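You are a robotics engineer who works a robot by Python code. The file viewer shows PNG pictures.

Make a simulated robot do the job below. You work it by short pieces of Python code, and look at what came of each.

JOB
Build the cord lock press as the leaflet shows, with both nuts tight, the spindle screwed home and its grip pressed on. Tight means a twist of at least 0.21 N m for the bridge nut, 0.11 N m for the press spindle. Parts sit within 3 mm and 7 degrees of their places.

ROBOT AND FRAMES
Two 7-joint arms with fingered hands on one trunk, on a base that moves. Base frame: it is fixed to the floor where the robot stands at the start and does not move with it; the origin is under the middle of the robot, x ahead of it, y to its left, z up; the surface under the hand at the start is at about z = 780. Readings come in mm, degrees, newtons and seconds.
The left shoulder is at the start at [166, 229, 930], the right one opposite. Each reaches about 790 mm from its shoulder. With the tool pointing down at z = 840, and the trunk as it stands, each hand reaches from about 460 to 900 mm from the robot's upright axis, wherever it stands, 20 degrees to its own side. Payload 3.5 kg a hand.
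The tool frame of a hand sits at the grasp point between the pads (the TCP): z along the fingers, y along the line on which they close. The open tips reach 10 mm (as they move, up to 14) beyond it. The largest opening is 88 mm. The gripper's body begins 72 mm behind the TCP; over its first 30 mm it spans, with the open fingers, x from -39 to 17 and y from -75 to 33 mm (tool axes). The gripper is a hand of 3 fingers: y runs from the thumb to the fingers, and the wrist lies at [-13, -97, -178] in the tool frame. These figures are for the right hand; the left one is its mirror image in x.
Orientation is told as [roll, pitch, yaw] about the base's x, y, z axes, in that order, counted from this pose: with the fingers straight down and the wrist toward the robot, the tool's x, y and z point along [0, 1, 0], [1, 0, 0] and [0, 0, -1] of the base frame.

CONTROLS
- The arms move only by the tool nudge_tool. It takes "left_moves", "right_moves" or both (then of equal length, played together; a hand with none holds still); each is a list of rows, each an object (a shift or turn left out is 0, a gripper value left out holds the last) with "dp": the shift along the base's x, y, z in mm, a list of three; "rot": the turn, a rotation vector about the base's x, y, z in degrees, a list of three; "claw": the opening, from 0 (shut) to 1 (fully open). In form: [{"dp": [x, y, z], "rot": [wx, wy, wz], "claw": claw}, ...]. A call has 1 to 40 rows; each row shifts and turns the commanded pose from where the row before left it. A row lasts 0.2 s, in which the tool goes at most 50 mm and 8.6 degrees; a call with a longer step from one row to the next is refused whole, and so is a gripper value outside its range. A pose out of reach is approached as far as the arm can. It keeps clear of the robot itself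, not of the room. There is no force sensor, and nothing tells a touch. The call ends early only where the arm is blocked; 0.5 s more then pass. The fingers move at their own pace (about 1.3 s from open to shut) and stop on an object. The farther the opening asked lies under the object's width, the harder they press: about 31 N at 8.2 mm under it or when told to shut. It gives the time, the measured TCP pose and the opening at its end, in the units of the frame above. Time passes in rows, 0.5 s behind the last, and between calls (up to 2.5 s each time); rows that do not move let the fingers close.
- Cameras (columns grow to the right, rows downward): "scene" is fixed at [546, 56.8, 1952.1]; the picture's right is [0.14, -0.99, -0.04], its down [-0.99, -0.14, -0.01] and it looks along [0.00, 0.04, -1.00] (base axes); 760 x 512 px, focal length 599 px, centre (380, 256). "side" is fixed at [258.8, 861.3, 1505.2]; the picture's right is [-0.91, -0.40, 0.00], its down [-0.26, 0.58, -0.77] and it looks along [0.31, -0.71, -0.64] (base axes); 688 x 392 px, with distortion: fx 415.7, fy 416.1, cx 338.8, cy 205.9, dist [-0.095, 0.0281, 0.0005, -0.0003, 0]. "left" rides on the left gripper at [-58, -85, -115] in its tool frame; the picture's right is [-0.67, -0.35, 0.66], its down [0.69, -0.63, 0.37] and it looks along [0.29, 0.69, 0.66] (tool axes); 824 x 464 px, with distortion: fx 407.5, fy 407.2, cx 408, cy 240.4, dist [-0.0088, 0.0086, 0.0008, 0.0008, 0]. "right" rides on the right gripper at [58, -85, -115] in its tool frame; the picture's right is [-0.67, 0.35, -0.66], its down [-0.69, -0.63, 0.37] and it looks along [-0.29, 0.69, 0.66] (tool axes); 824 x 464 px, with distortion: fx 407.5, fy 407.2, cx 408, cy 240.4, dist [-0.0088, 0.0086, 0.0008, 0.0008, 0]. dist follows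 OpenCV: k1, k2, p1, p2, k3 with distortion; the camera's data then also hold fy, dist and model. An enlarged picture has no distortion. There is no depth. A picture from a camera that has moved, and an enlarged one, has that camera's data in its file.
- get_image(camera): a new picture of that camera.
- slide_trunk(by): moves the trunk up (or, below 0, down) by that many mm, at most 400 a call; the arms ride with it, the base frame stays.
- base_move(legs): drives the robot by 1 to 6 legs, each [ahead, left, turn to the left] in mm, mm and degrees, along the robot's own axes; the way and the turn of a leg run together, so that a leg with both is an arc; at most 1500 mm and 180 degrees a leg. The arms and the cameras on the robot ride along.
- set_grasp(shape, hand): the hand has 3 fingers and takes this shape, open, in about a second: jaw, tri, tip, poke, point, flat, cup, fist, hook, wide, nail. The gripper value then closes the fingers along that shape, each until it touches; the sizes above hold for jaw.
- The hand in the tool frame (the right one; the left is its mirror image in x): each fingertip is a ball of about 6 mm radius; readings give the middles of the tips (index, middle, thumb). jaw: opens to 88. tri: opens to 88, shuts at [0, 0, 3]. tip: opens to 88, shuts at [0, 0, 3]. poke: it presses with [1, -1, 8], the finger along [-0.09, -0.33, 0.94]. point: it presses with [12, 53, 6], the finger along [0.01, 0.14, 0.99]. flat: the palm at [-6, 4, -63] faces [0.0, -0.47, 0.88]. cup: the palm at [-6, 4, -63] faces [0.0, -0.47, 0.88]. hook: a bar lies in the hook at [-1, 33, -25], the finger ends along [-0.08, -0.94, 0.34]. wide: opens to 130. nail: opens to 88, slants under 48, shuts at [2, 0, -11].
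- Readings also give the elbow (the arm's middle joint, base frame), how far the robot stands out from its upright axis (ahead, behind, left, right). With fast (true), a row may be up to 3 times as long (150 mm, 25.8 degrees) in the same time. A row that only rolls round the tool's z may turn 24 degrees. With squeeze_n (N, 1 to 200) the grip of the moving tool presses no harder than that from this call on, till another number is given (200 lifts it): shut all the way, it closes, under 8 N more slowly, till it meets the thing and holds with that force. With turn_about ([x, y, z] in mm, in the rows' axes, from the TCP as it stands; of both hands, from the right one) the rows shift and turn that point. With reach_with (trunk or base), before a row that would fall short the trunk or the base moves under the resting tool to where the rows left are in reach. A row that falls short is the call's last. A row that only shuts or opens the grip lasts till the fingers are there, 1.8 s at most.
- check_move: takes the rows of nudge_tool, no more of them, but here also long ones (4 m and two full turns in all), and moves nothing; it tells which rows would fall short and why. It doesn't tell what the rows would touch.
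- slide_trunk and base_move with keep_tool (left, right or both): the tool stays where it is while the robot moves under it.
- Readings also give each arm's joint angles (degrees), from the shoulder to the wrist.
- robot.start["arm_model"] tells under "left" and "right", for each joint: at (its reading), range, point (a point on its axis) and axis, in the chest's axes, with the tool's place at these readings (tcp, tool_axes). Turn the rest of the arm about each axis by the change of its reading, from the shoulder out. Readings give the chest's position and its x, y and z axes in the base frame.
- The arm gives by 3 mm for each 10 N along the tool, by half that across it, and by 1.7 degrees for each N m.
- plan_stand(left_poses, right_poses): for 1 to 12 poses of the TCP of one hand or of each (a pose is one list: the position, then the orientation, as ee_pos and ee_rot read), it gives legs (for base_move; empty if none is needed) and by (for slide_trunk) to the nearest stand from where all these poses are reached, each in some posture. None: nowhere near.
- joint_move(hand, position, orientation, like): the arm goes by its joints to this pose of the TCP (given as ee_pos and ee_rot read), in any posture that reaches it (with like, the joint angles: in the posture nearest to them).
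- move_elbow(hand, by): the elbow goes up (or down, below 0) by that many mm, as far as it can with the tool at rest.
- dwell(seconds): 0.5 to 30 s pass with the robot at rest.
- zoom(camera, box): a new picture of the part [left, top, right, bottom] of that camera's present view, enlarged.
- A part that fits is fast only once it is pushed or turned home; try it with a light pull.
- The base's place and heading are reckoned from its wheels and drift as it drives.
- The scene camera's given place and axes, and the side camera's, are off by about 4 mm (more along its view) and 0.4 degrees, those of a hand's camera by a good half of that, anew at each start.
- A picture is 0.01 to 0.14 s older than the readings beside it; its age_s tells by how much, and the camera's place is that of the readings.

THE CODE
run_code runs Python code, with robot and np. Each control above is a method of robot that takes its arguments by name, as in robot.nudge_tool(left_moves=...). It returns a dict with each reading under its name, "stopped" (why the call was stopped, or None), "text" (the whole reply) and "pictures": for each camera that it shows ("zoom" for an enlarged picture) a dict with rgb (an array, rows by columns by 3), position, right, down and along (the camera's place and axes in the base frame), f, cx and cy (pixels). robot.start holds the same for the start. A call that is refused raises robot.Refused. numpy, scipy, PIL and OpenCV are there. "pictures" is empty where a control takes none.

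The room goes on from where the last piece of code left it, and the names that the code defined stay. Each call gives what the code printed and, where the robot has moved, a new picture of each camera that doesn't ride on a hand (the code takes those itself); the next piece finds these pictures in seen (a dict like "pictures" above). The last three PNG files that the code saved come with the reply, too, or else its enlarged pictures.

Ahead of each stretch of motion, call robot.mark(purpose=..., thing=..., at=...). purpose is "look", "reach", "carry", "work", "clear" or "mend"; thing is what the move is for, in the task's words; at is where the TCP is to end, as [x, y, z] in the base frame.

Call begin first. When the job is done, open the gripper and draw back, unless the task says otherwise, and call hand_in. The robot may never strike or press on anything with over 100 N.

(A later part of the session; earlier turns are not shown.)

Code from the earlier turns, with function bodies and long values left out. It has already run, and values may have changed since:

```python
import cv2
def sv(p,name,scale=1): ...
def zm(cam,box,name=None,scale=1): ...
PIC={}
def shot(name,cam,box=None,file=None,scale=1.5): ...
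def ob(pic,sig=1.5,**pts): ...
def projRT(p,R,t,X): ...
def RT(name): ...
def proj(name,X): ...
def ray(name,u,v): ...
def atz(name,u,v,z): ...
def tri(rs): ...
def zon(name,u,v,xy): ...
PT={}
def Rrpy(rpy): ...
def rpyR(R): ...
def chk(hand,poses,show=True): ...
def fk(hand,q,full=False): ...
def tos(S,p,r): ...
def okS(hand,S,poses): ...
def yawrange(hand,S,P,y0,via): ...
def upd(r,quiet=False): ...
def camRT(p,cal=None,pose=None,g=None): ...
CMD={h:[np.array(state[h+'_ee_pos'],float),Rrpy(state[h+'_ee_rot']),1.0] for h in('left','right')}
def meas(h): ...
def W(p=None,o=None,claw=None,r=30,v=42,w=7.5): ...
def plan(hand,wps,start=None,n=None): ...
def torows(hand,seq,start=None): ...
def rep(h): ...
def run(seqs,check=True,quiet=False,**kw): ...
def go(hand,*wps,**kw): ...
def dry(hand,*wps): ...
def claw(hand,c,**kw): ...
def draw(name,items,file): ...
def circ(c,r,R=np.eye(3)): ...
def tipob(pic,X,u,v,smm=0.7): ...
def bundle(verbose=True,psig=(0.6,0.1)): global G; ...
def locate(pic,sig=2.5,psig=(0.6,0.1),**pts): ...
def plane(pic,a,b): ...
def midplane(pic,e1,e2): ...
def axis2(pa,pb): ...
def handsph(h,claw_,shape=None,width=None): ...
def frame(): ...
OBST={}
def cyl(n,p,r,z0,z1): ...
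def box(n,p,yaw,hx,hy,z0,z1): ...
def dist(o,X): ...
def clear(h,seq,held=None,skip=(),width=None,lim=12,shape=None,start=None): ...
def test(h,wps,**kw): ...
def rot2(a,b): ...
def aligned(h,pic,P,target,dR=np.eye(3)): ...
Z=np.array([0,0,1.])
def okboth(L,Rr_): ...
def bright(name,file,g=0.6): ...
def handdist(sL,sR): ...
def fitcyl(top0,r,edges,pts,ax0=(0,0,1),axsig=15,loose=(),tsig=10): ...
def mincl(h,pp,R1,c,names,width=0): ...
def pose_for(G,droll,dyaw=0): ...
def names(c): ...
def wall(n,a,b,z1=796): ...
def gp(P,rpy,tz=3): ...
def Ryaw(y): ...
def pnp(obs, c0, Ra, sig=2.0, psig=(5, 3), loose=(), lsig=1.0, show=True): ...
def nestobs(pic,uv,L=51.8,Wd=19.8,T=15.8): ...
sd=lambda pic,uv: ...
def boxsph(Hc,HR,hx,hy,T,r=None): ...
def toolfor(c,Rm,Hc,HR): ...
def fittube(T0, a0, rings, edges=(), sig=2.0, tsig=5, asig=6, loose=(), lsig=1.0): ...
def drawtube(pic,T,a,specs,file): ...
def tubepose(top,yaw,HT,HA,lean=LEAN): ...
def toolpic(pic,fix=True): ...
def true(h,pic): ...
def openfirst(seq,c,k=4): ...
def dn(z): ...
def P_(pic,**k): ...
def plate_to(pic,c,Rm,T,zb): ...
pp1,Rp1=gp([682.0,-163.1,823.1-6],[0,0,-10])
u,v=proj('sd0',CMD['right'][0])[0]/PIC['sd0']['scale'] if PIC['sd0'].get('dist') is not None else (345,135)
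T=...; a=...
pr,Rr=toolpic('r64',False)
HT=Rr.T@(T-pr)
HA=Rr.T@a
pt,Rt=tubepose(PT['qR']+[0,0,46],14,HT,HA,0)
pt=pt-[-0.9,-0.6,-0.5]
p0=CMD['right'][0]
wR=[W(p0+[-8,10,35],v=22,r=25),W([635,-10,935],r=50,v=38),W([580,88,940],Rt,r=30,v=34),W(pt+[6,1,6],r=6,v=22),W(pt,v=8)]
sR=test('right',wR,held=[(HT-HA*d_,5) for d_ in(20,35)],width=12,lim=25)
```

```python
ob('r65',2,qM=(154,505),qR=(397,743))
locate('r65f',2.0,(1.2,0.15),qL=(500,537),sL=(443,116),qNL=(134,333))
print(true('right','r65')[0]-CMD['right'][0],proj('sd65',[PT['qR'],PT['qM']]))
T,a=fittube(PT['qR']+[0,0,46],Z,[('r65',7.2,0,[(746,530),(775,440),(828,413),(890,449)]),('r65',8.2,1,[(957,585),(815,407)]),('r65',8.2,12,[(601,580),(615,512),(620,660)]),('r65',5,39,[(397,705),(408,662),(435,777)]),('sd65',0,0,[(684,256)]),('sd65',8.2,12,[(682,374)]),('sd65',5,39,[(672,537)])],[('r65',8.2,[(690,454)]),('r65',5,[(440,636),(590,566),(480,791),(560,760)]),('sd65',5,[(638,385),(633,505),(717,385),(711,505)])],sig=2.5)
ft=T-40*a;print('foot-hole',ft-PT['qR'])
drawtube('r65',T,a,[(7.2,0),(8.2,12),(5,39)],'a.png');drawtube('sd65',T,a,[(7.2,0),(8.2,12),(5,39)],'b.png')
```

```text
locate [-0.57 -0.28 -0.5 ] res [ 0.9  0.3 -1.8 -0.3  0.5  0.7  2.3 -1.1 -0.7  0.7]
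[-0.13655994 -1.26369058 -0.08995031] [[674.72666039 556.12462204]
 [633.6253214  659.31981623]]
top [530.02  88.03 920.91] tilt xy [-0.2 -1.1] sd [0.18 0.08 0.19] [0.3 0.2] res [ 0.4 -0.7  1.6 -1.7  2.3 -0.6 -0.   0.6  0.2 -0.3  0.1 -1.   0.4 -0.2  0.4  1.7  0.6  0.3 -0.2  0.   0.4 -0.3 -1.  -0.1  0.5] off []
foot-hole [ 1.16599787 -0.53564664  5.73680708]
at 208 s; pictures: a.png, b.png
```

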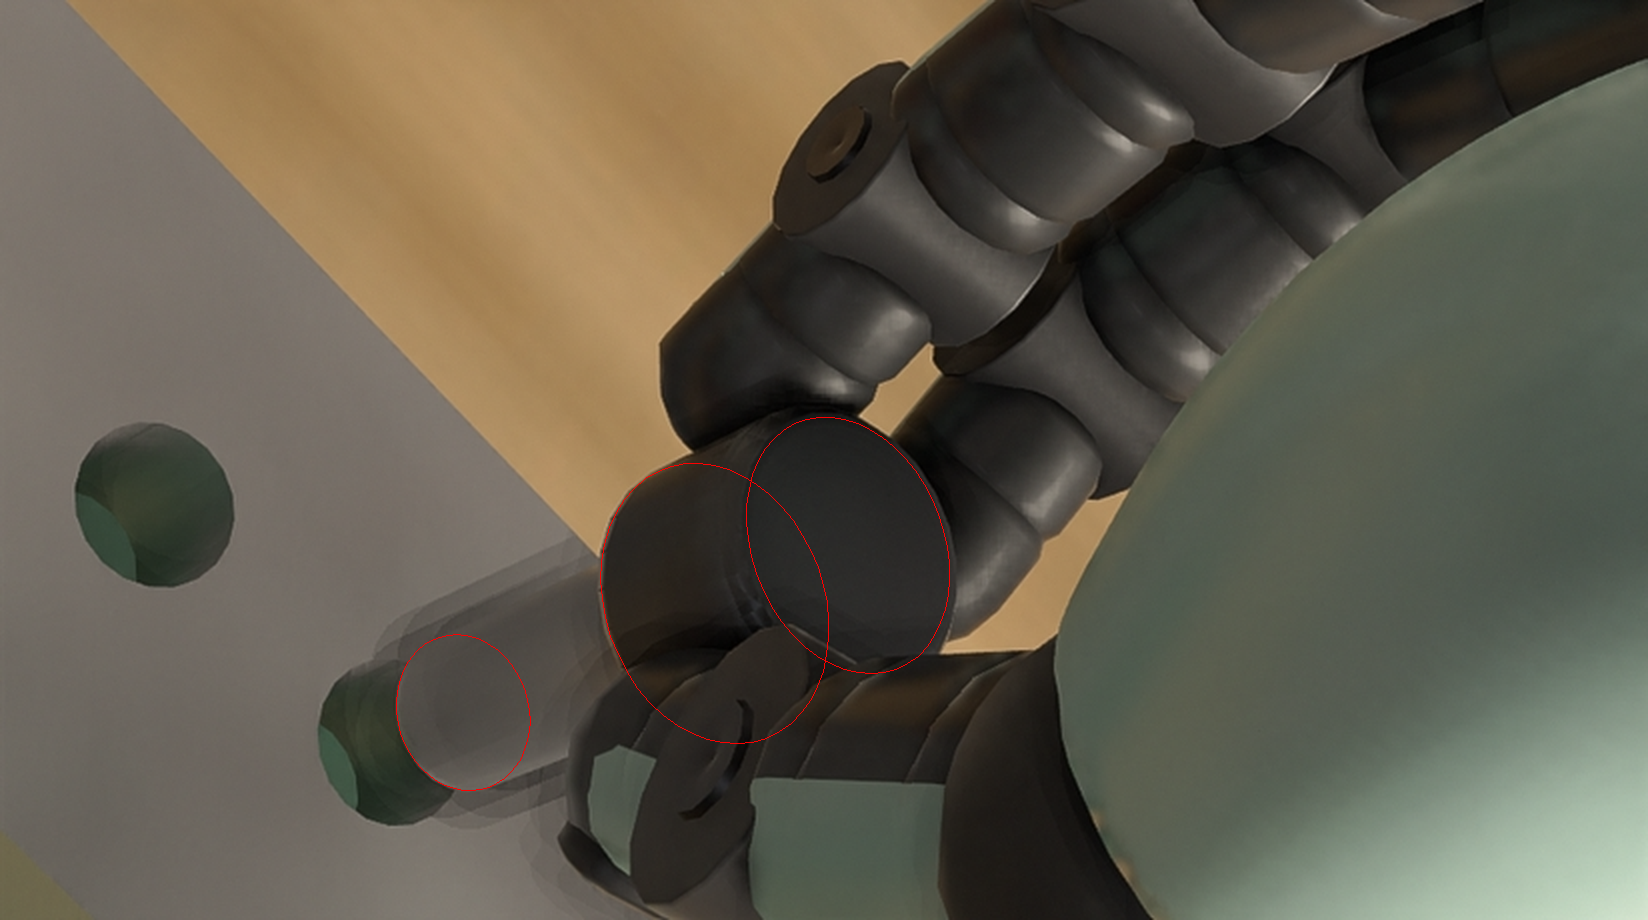

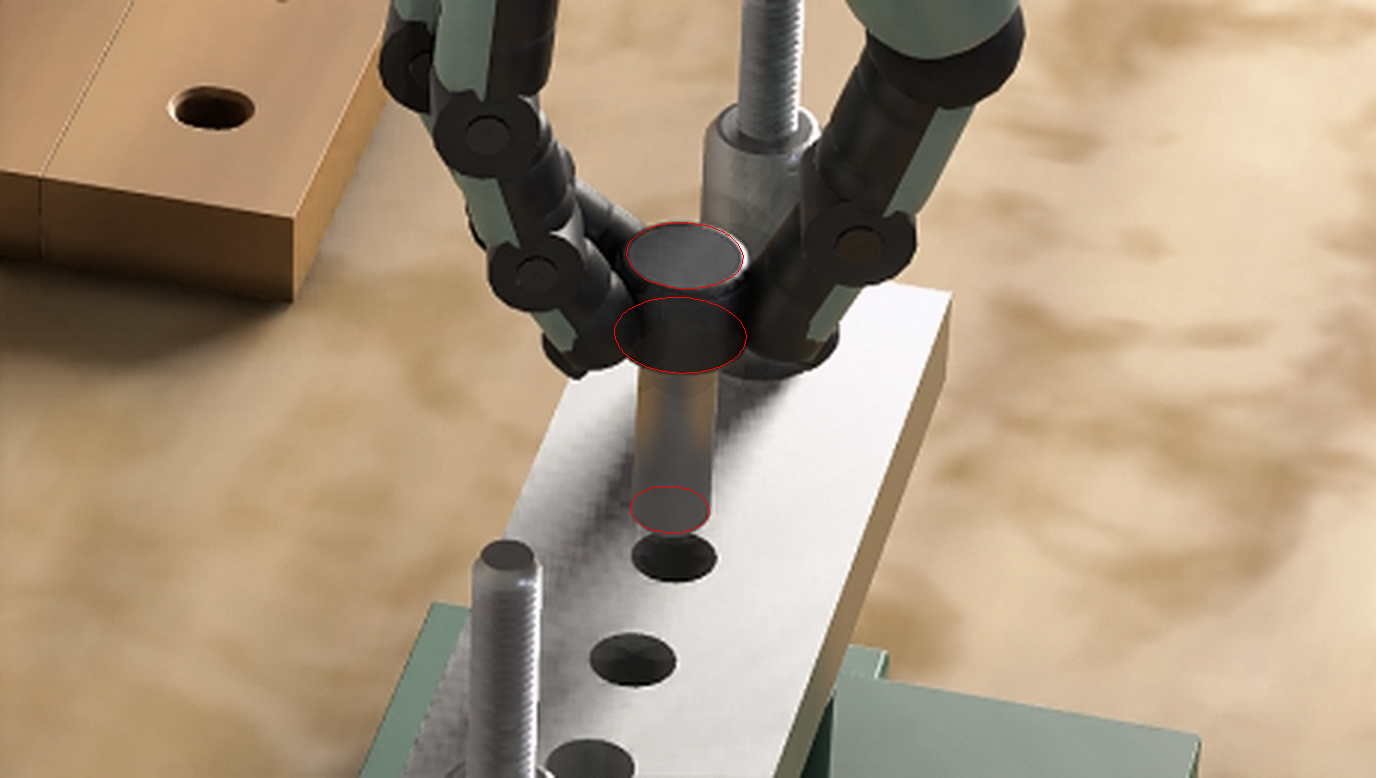

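```python
def shift(pa,pb,bx,m=40):
    A=np.asarray(PIC[pa]['rgb']).astype('float32').mean(2);B=np.asarray(PIC[pb]['rgb']).astype('float32').mean(2);s=PIC[pa]['scale']
    def ed(I): 
        I=cv2.GaussianBlur(np.sqrt(I),(0,0),1.2);return np.minimum(np.hypot(cv2.Sobel(I,cv2.CV_32F,1,0),cv2.Sobel(I,cv2.CV_32F,0,1)),1.5)
    A,B=ed(A),ed(B);l,t,r_,b=[int(x/s) for x in bx]
    res=cv2.matchTemplate(B[t-m:b+m,l-m:r_+m],A[t:b,l:r_],cv2.TM_CCOEFF_NORMED);_,mx,_,loc=cv2.minMaxLoc(res)
    return (np.array(loc)-m)*s,round(mx,2)
def feed(ft,a,pic,hole,bx,name):
    pA,RA=aligned('right',pic,ft,[hole[0],hole[1],hole[2]+3.5],rot2(a,Z))
    robot.mark(purpose='carry',thing=name,at=(pA-[0,0,28.5]).tolist())
    go('right',W(pA,RA,v=1.8,w=1.0,r=0.3),W(pA-[0,0,9],v=2.5))
    shot(pic+'i','right',[300,230,480,370],'a.png',2);d,q=shift(pic,pic+'i',bx);print('head shift px',d,q)
    if np.abs(d).max()>14 or q<0.4: print('CHECK');return None
    go('right',W(pA-[0,0,28.5],v=6));return pA
ft=PT['qR']+[1.0,-0.6,5.7]
ok=feed(ft,a,'r65',PT['qR'],(585,440,720,640),'first punch')
shot('sd66','side',[345,165,385,205],'sd66.png',2)
```

```text
right t 209.2 pos [528.7  89.7 905.7] rot [0.5, -1.9, 13.7] err [ 0.2  0.2 -0.2] [ 0.  -0.1 -0.3] w 9.5 tips [[7.1, 9.5, 3.2], [-8.1, 8.8, 2.0], [0.2, -12.4, 1.7]]
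head shift px [-2 -8] 0.74
right t 210.6 pos [527.9  88.7 887.8] rot [0.5, -1.9, 13.7] err [-0.6 -0.8  1.4] [ 0.  -0.1 -0.3] w 9.5 tips [[7.1, 9.5, 3.2], [-8.1, 8.8, 2.0], [0.2, -12.4, 1.7]]
at 211 s; pictures: scene, side, a.png, sd66.png
```

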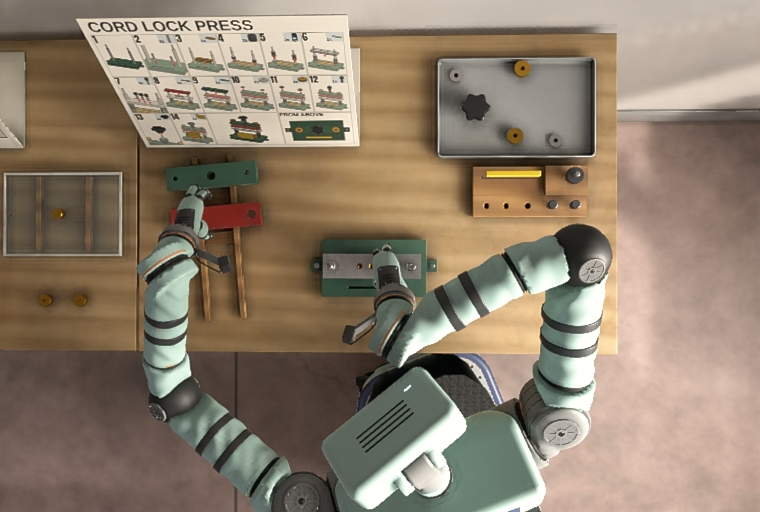

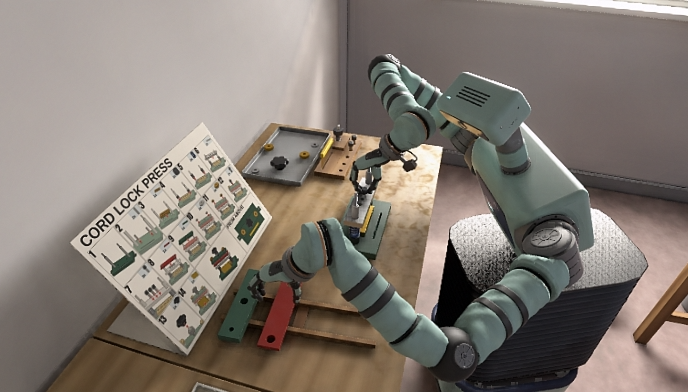

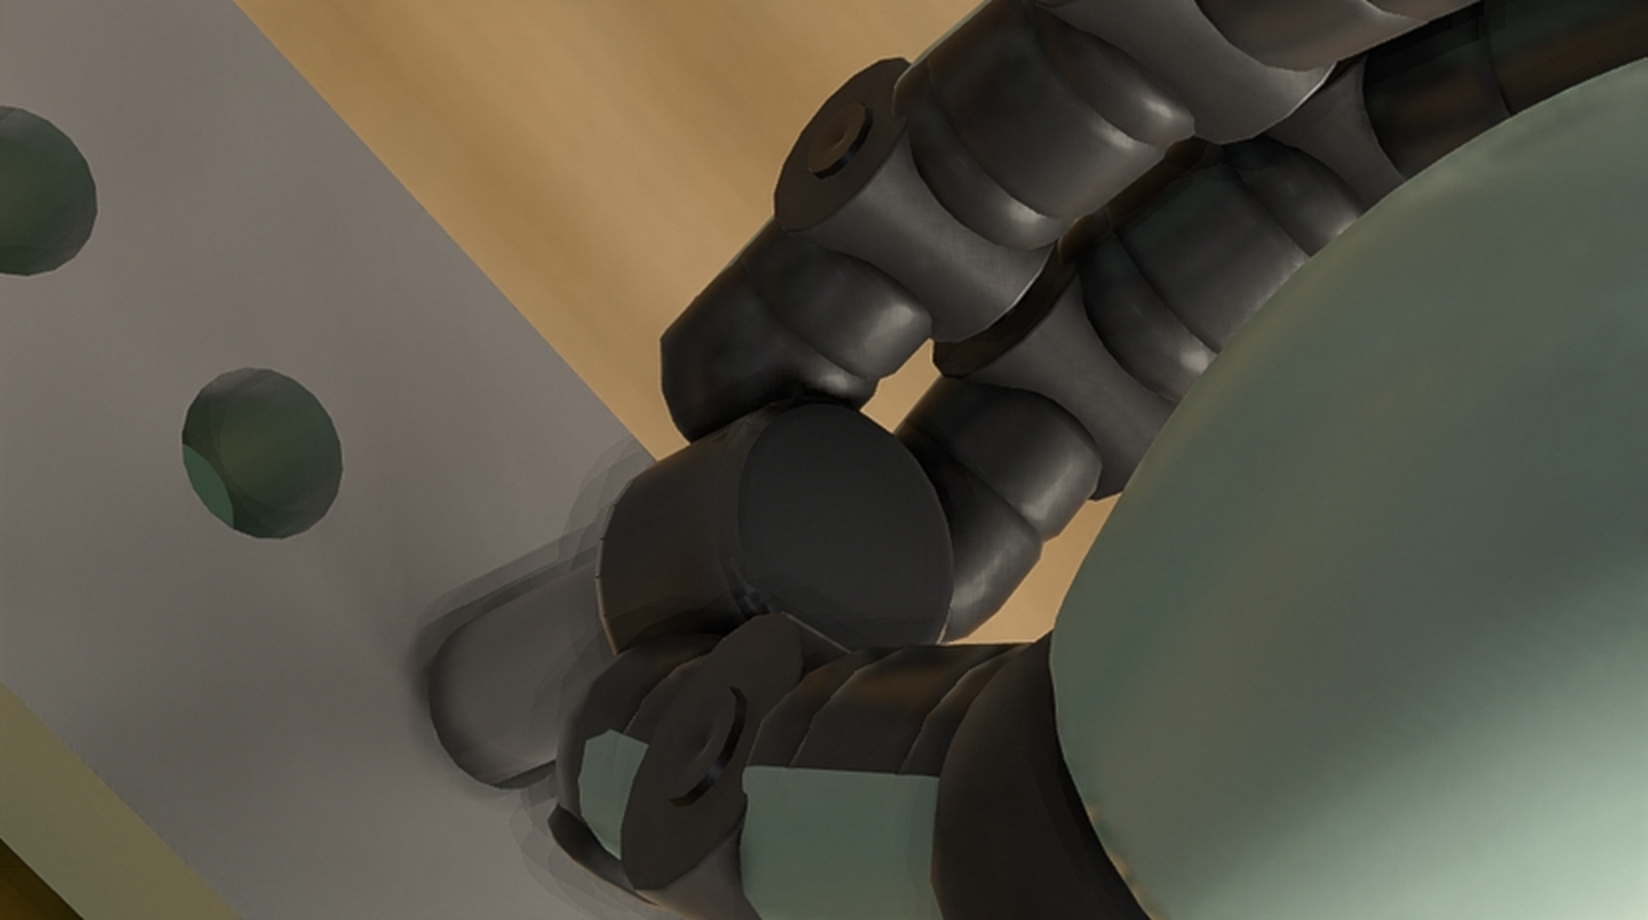

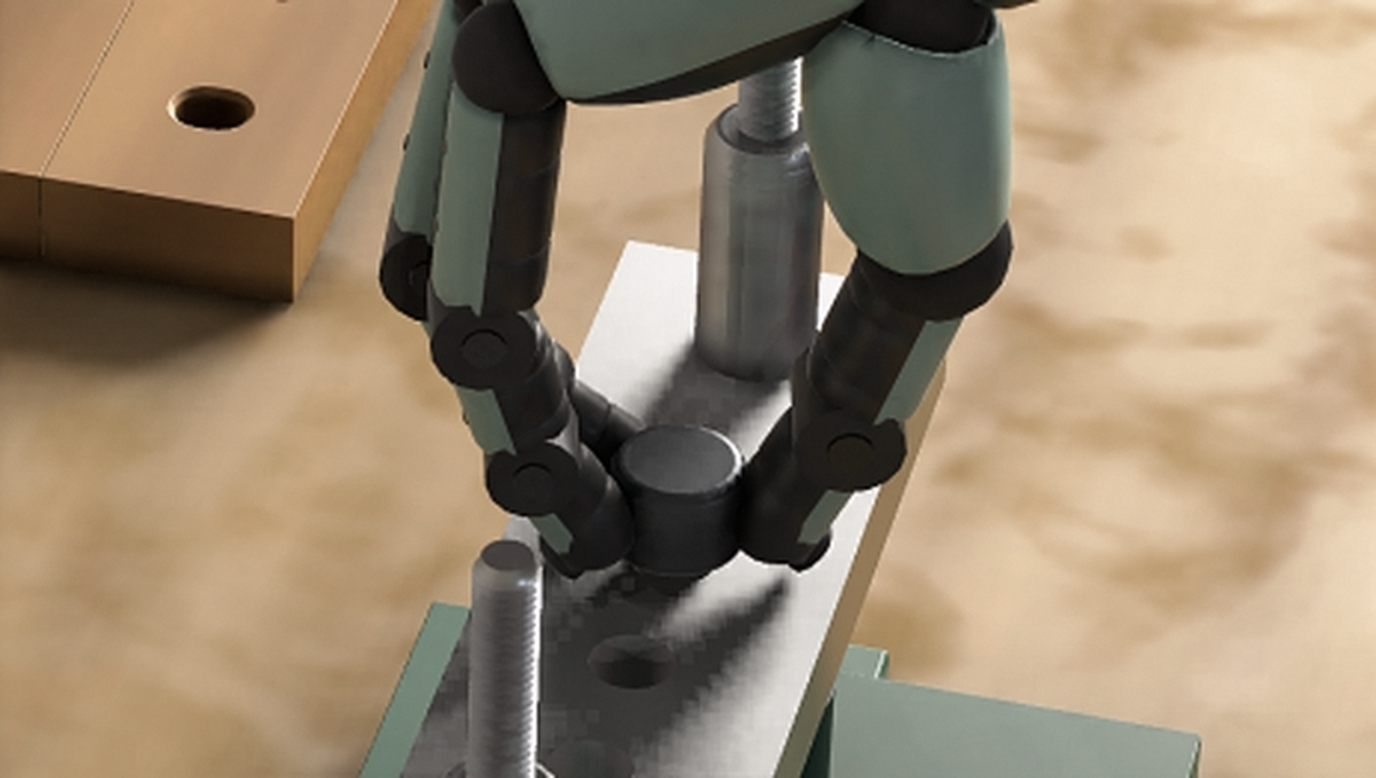

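```python
cyl('qR',PT['qR'],8.3,875,887.3)
pp2,Rp2=gp(PT['p2']+[0.2,0.1,-6],[0,0,28]);offR=np.array([-0.5,-0.5,-0.2])
p0=CMD['right'][0]
robot.mark(purpose='clear',thing='first punch',at=(p0+[0,0,30]).tolist())
claw('right',0.31)
wR=[W(p0+[0,0,22],v=12,r=10),W([580,88,935],[0,0,16],r=30,v=30),W([640,-40,925],[0,0,22],r=50),W(pp2-offR+[-8,12,70],Rp2,r=25),W(pp2-offR+[0,0,30],v=22,r=5),W(pp2-offR,v=9)]
sR=test('right',wR,lim=14)
robot.mark(purpose='reach',thing='second punch',at=pp2.tolist())
run({'right':sR})
shot('r67','right',[300,230,480,370],'r67.png',2)
pr,Rr=toolpic('r67',False);print(pr-CMD['right'][0])
shot('sd67','side',[345,165,385,205],'sd67.png',1.3)
```

```text
right t 212.0 pos [528.1  88.9 888.1] rot [0.5, -1.9, 13.7] err [-0.4 -0.6  1.7] [ 0.  -0.1 -0.3] w 24.3 tips [[6.8, 19.2, 3.0], [-6.3, 18.6, 3.8], [-0.5, -20.1, 2.8]]
rows 18 near: {'silverP': (2.0, 'thumb', 0), 'qR': (5.2, 'thumb', 0), 'p2': (4.4, 'thumb', 16), 'block': (6.3, 'middle', 17), 'spindle': (12.9, 'middle', 17)}
every row is in reach
right t 216.6 pos [ 689.3 -203.8  821.4] rot [0.1, -0.1, 28.1] err [1.1 0.6 1.1] [ 0.1 -0.   0.1] w 24.4 tips [[6.8, 19.2, 3.0], [-7.7, 18.3, 4.6], [-0.5, -20.1, 2.8]]
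[-0.48446556  0.34111173  0.18808958]
at 217 s; pictures: scene, side, r67.png, sd67.png
```

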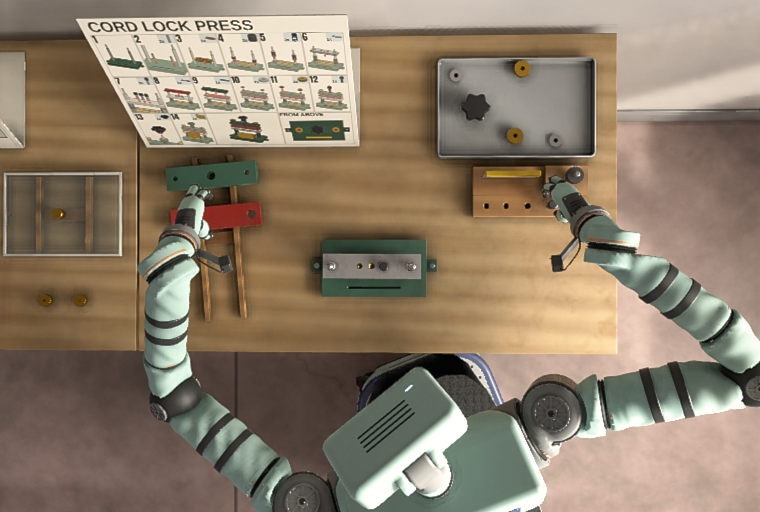

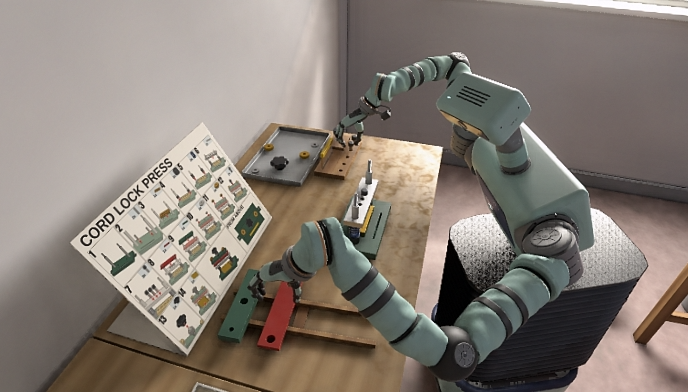

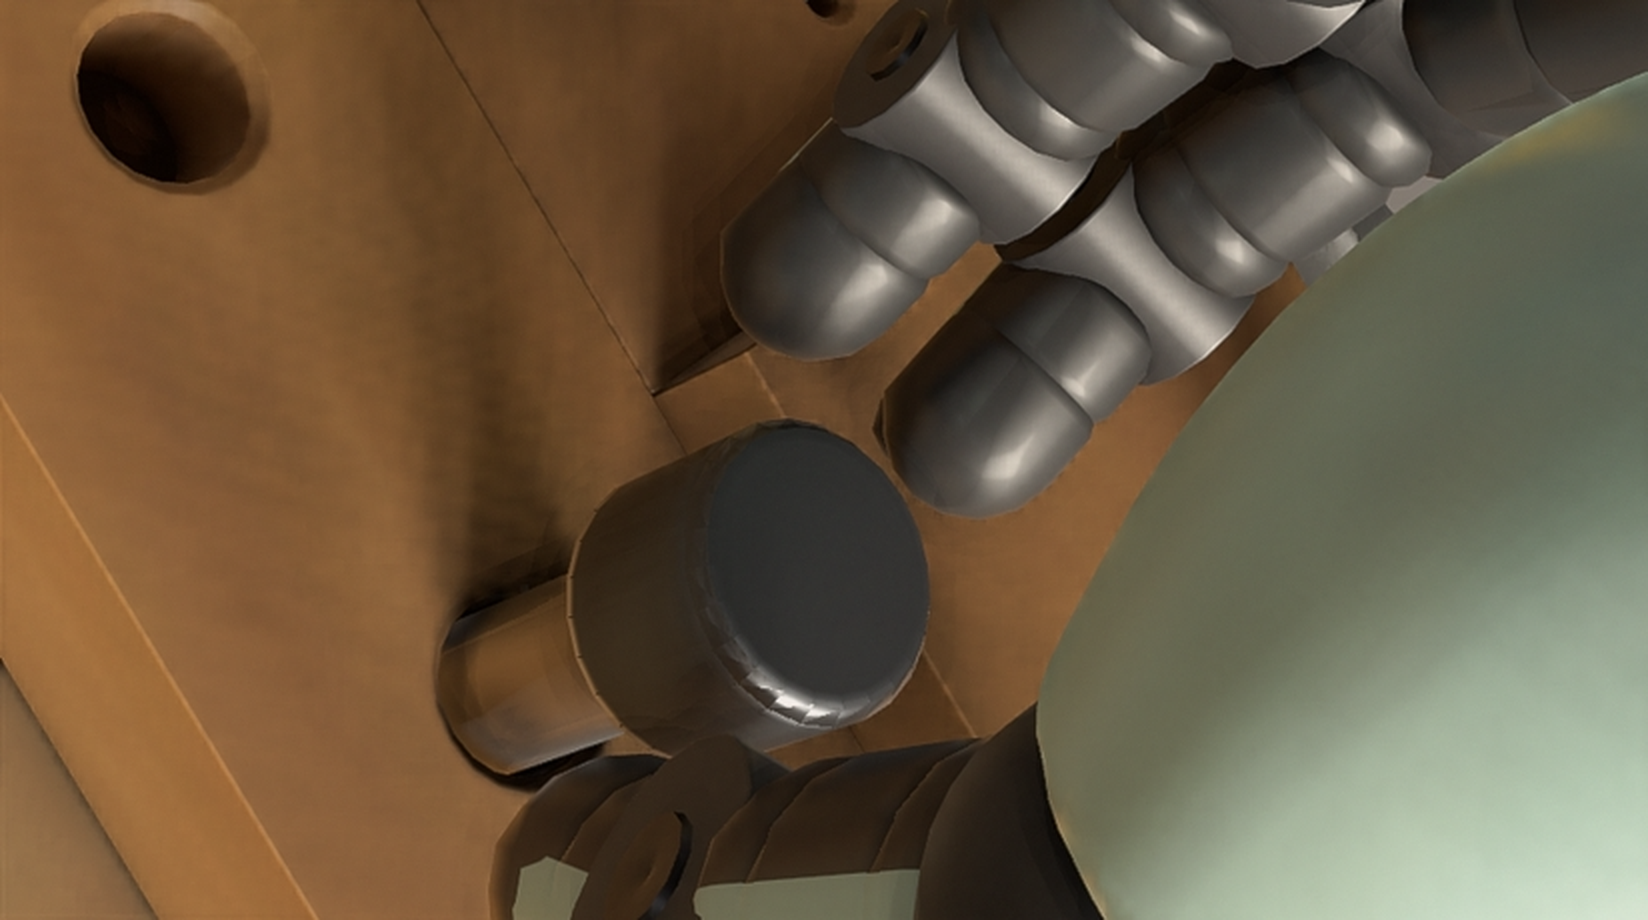

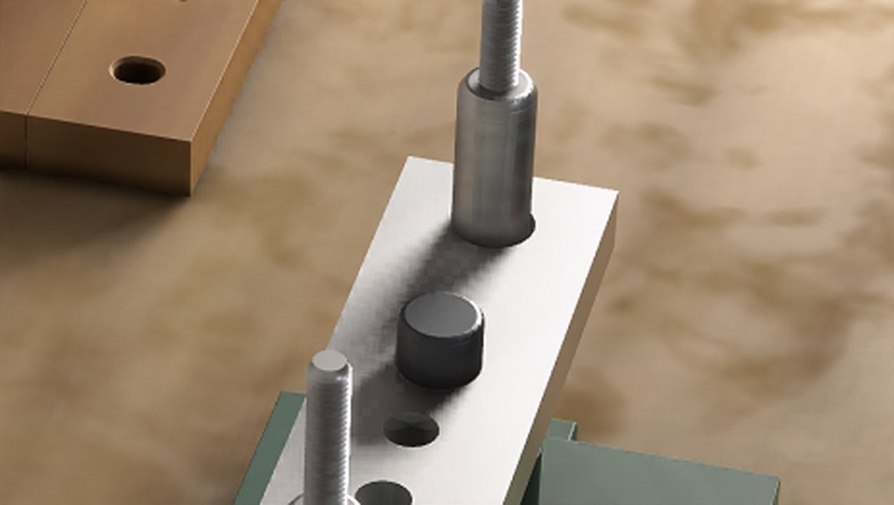

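```python
pr,Rr=true('right','r65');HT=Rr.T@(T-pr);HA=Rr.T@a;print(HT,HA)
del OBST['p2']
pt,Rt=tubepose(PT['qM']+[0,0,46],12,HT,HA,0);pt=pt-[-0.4,-1.1,-0.1];print(pt,rpyR(Rt))
p0=CMD['right'][0]
wR=[W(p0+[0,0,24],v=8,r=4),W(p0+[-6,8,75],v=24,r=25),W([635,0,940],r=50,v=38),W([577,112,942],Rt,r=30,v=34),W(pt+[6,1,6],r=6,v=22),W(pt,v=8)]
sR=test('right',wR,held=[(HT-HA*d_,5) for d_ in(20,35)],width=12,lim=20)
robot.mark(purpose='reach',thing='second punch',at=pp2.tolist())
claw('right',0.0,squeeze_n=7)
robot.mark(purpose='carry',thing='second punch',at=pt.tolist())
run({'right':plan('right',wR)})
shot('r68','right',[300,230,480,370],'r68.png',2)
shot('r68f','right',None,'r68f.png',2)
shot('sd68','side',[343,170,383,210],'sd68.png',2)
```

```text
[ 0.9951582   1.17969551 -3.84617028] [ 0.00895649  0.03178323 -0.99945465]
[525.61537157 111.09943584 917.36676609] [ 0.51343555 -1.82135182 11.99183856]
rows 19 near: {'table': (6.0, 'held', 0), 'guard': (16.2, 'index', 0), 'holder': (-9.6, 'held', 0), 'spindle': (13.2, 'middle', 0), 'block': (7.1, 'middle', 0), 'silverP': (5.8, 'held', 18), 'qR': (9.7, 'held', 18)}
every row is in reach
right t 217.7 pos [ 689.4 -203.8  821. ] rot [0.1, 0.0, 28.1] err [1.2 0.6 0.7] [0.1 0.  0.1] w 11.7 tips [[7.6, 11.8, 2.5], [-6.5, 9.6, 2.5], [0.1, -10.3, 1.7]]
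right t 222.8 pos [526.  110.8 916.3] rot [0.3, -1.7, 12.0] err [ 0.4 -0.3 -1.1] [-0.2  0.1  0. ] w 10.6 tips [[8.1, 12.9, 1.9], [-6.7, 8.6, 2.7], [0.1, -10.3, 1.7]]
at 223 s; pictures: scene, side, r68.png, r68f.png, sd68.png
```

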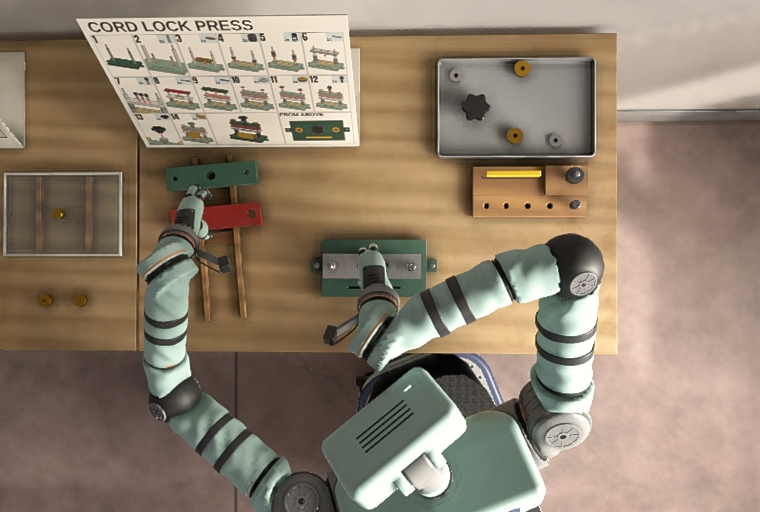

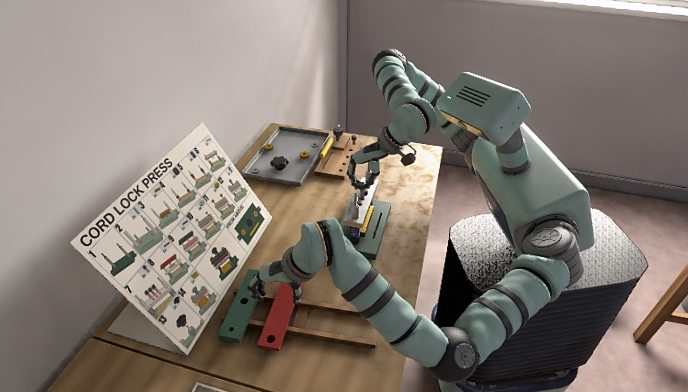

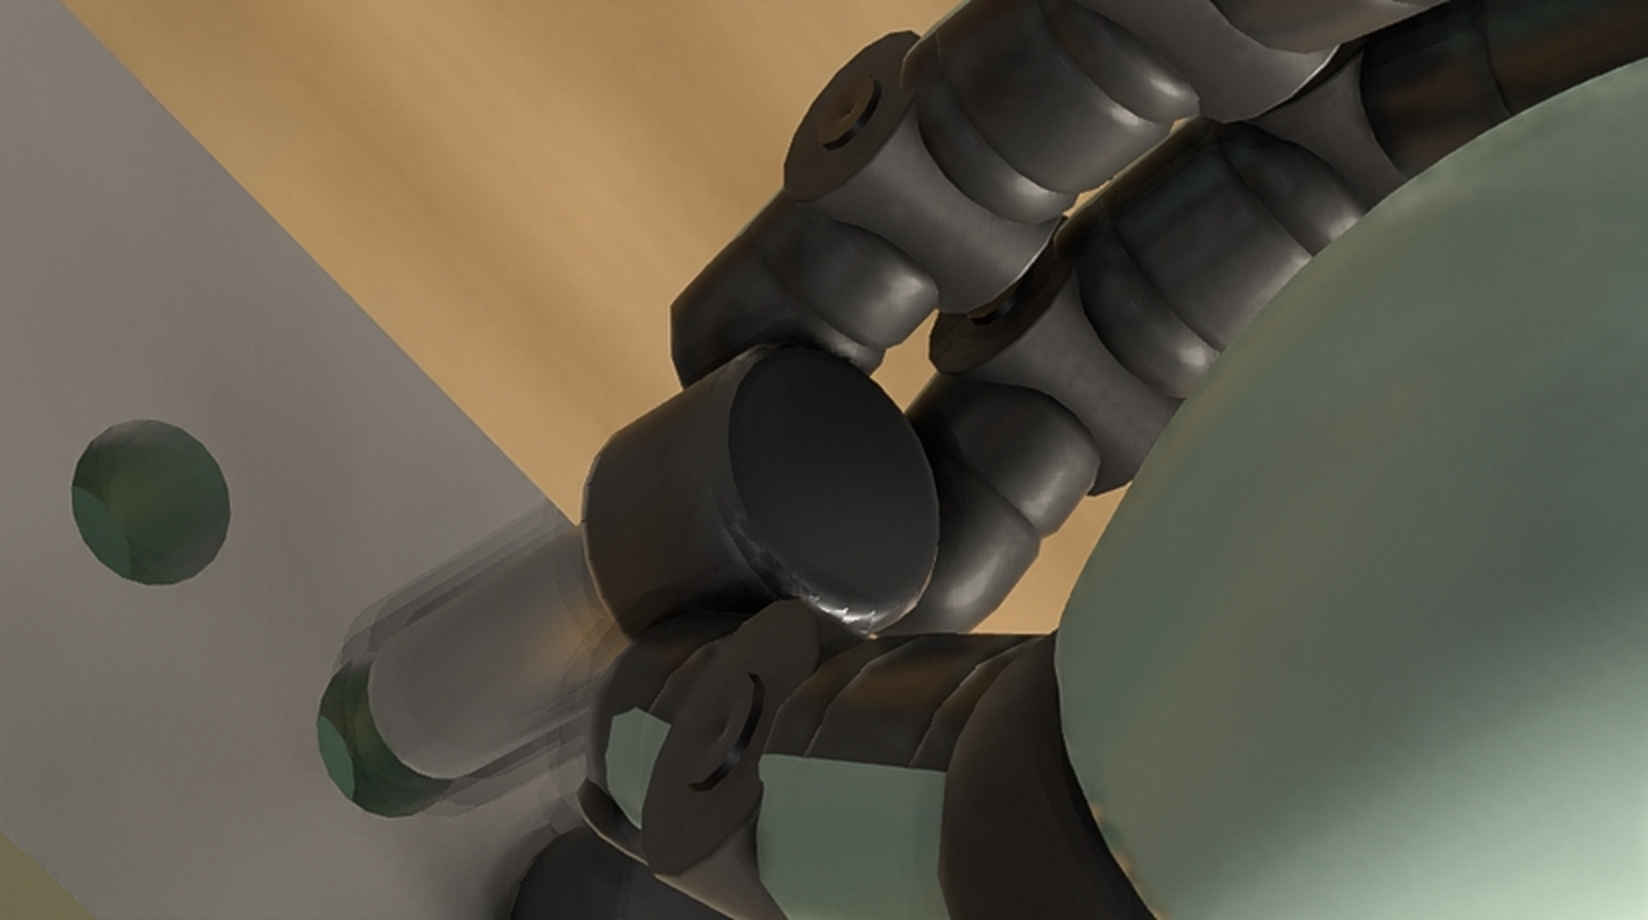

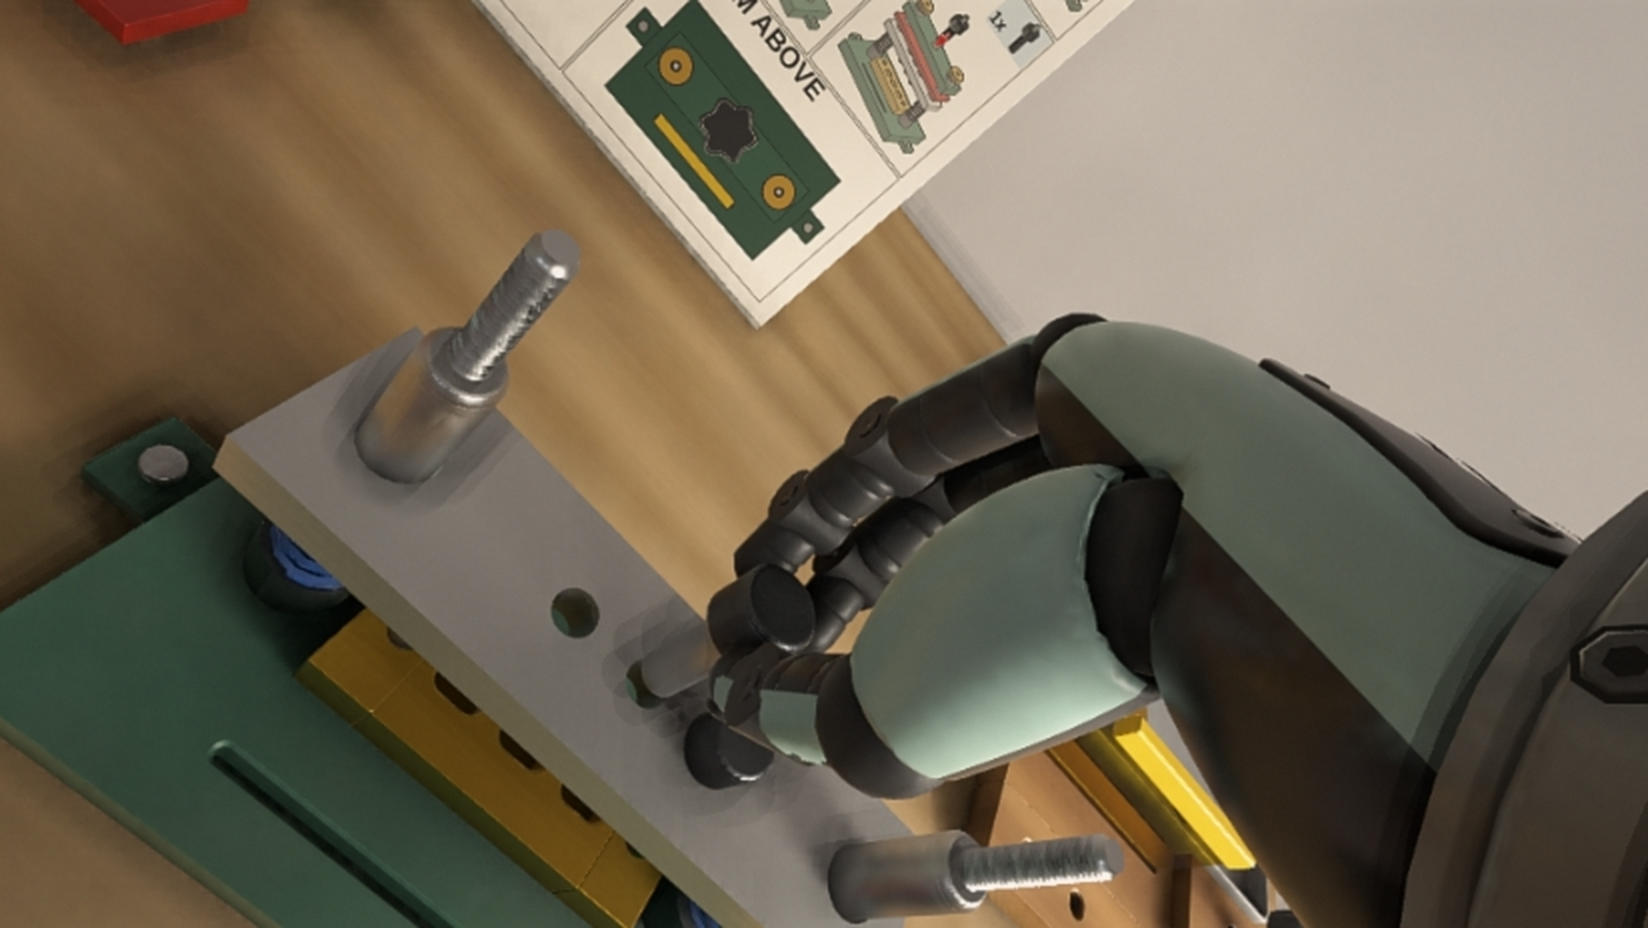

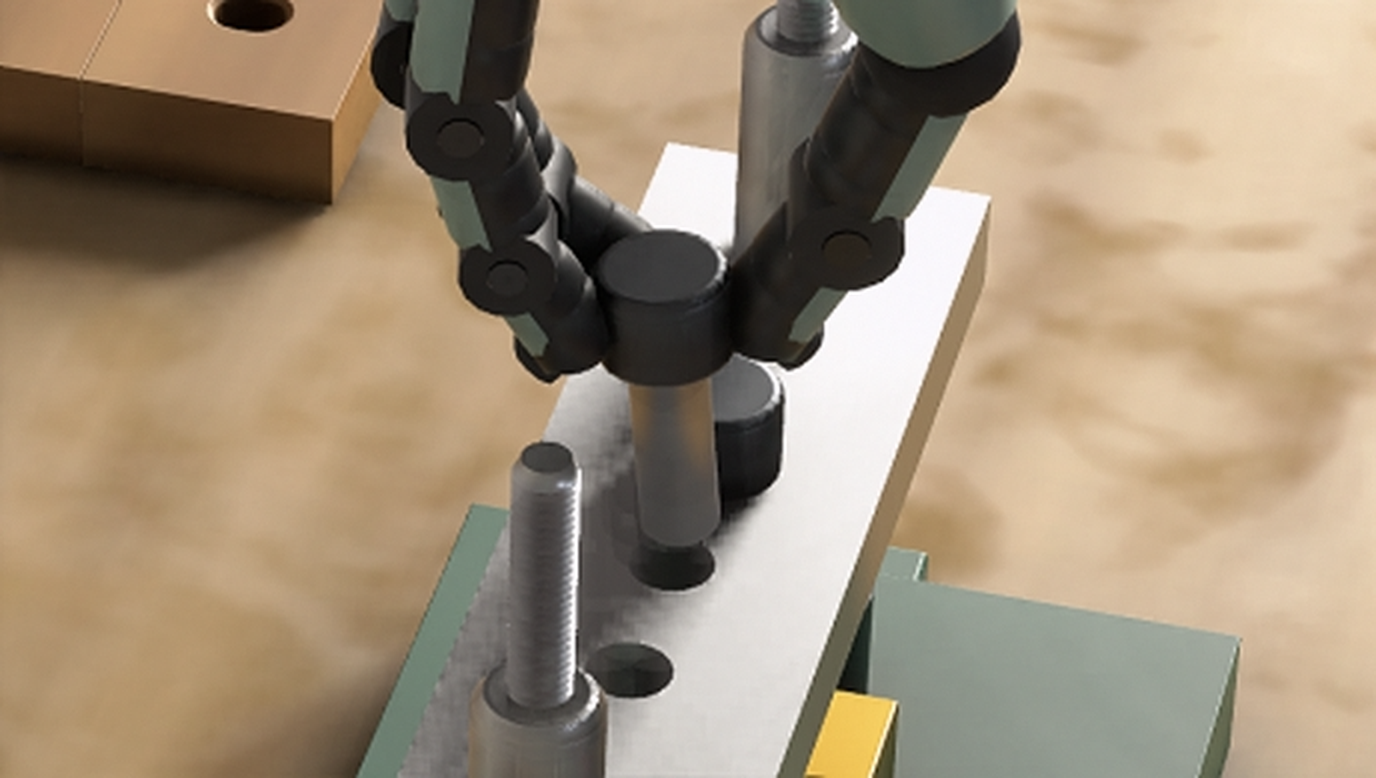

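```python
ob('r68',2,qL=(151,502),qM=(396,736))
locate('r68f',2.0,(1.2,0.15),sL=(552,249),qNL=(227,436))
print(true('right','r68')[0]-CMD['right'][0],proj('sd68',[PT['qM'],PT['qL']]))
T,a=fittube(PT['qM']+[0,0,46],Z,[('r68',7.2,0,[(728,440),(750,372),(800,347),(870,385),(760,530)]),('r68',8.2,1,[(940,520),(775,343),(908,612)]),('r68',8.2,12,[(582,510),(595,455),(600,595)]),('r68',5,39,[(368,690),(380,648),(410,765)]),('sd68',0,0,[(662,265)]),('sd68',8.2,12,[(668,386)]),('sd68',5,39,[(680,547)])],[('r68',8.2,[(680,392)]),('r68',5,[(420,615),(575,527),(460,778),(575,717)]),('sd68',5,[(630,395),(638,515),(712,390),(720,510)])],sig=2.5)
ft=T-40*a;print('foot-hole',ft-PT['qM'])
```

```text
locate [-0.22 -1.46  1.48] res [ 0.8  1.2 -1.9 -0.8  2.4 -1.3 -0.1  0.8]
[ 0.16721962 -1.76079067  0.41285877] [[672.6253214  561.31981623]
 [630.17412229 667.90417195]]
top [527.99 114.07 922.53] tilt xy [4.6 2.2] sd [0.17 0.08 0.19] [0.3 0.2] res [ 1.1  0.8  2.  -0.7 -0.2  2.7 -0.   3.   0.3  1.2  0.3  0.4 -0.1 -0.1  0.3 -0.1  0.6  2.2  0.5  0.7 -1.4  0.3  0.4  0.3  0.5 -0.   0.1] off []
foot-hole [-1.26918951  1.37717288  7.53009453]
at 223 s; pictures: none, as the robot has not moved
```

```python
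T,a=fittube(PT['qM']+[0,0,46],Z,[('r68',7.4,0,[(728,440),(750,372),(800,347),(870,385),(760,530)]),('r68',8.4,1,[(940,520),(775,343),(908,612)]),('r68',8.4,12,[(582,510),(595,455),(600,595)]),('r68',5,39,[(368,690),(380,648),(410,765)]),('sd68',0,0,[(662,265)]),('sd68',8.4,12,[(668,386)]),('sd68',5,39,[(680,547)])],[('r68',8.4,[(680,392)]),('r68',5,[(420,615),(575,527),(460,778),(575,717)]),('sd68',5,[(630,395),(638,515),(712,390),(720,510)])],sig=2.5)
ft=T-40*a;print('foot-hole',ft-PT['qM'])
ok=feed(ft,a,'r68',PT['qM'],(570,380,700,610),'second punch')
shot('sd69','side',[343,170,383,210],'sd69.png',1.5)
```

```text
top [528.23 113.86 922.29] tilt xy [4.9 1.9] sd [0.17 0.08 0.19] [0.3 0.2] res [ 0.9  0.5  1.4 -1.4 -0.7  1.4 -0.6  0.8 -0.2  0.7 -0.3  0.1 -0.2 -0.5 -0.2  0.   0.2  1.8 -0.   0.9 -0.8  0.4  0.2 -0.1  0.3  0.3  0.3] off []
foot-hole [-1.21174792  1.34934823  7.29918743]
right t 225.2 pos [523.7 108.8 904. ] rot [1.1, -6.7, 12.1] err [-0.1  0.2 -0.4] [-0.4  0.2  0.1] w 10.6 tips [[8.1, 12.9, 1.9], [-6.7, 8.6, 2.7], [0.1, -10.3, 1.7]]
head shift px [0 0] 0.89
right t 226.5 pos [524.5 109.1 886.7] rot [1.1, -6.8, 12.0] err [0.7 0.5 1.8] [-0.3  0.1  0. ] w 10.2 tips [[7.5, 12.4, 3.1], [-6.7, 8.3, 2.0], [0.7, -9.8, 2.1]]
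at 226 s; pictures: scene, side, a.png, sd69.png
```

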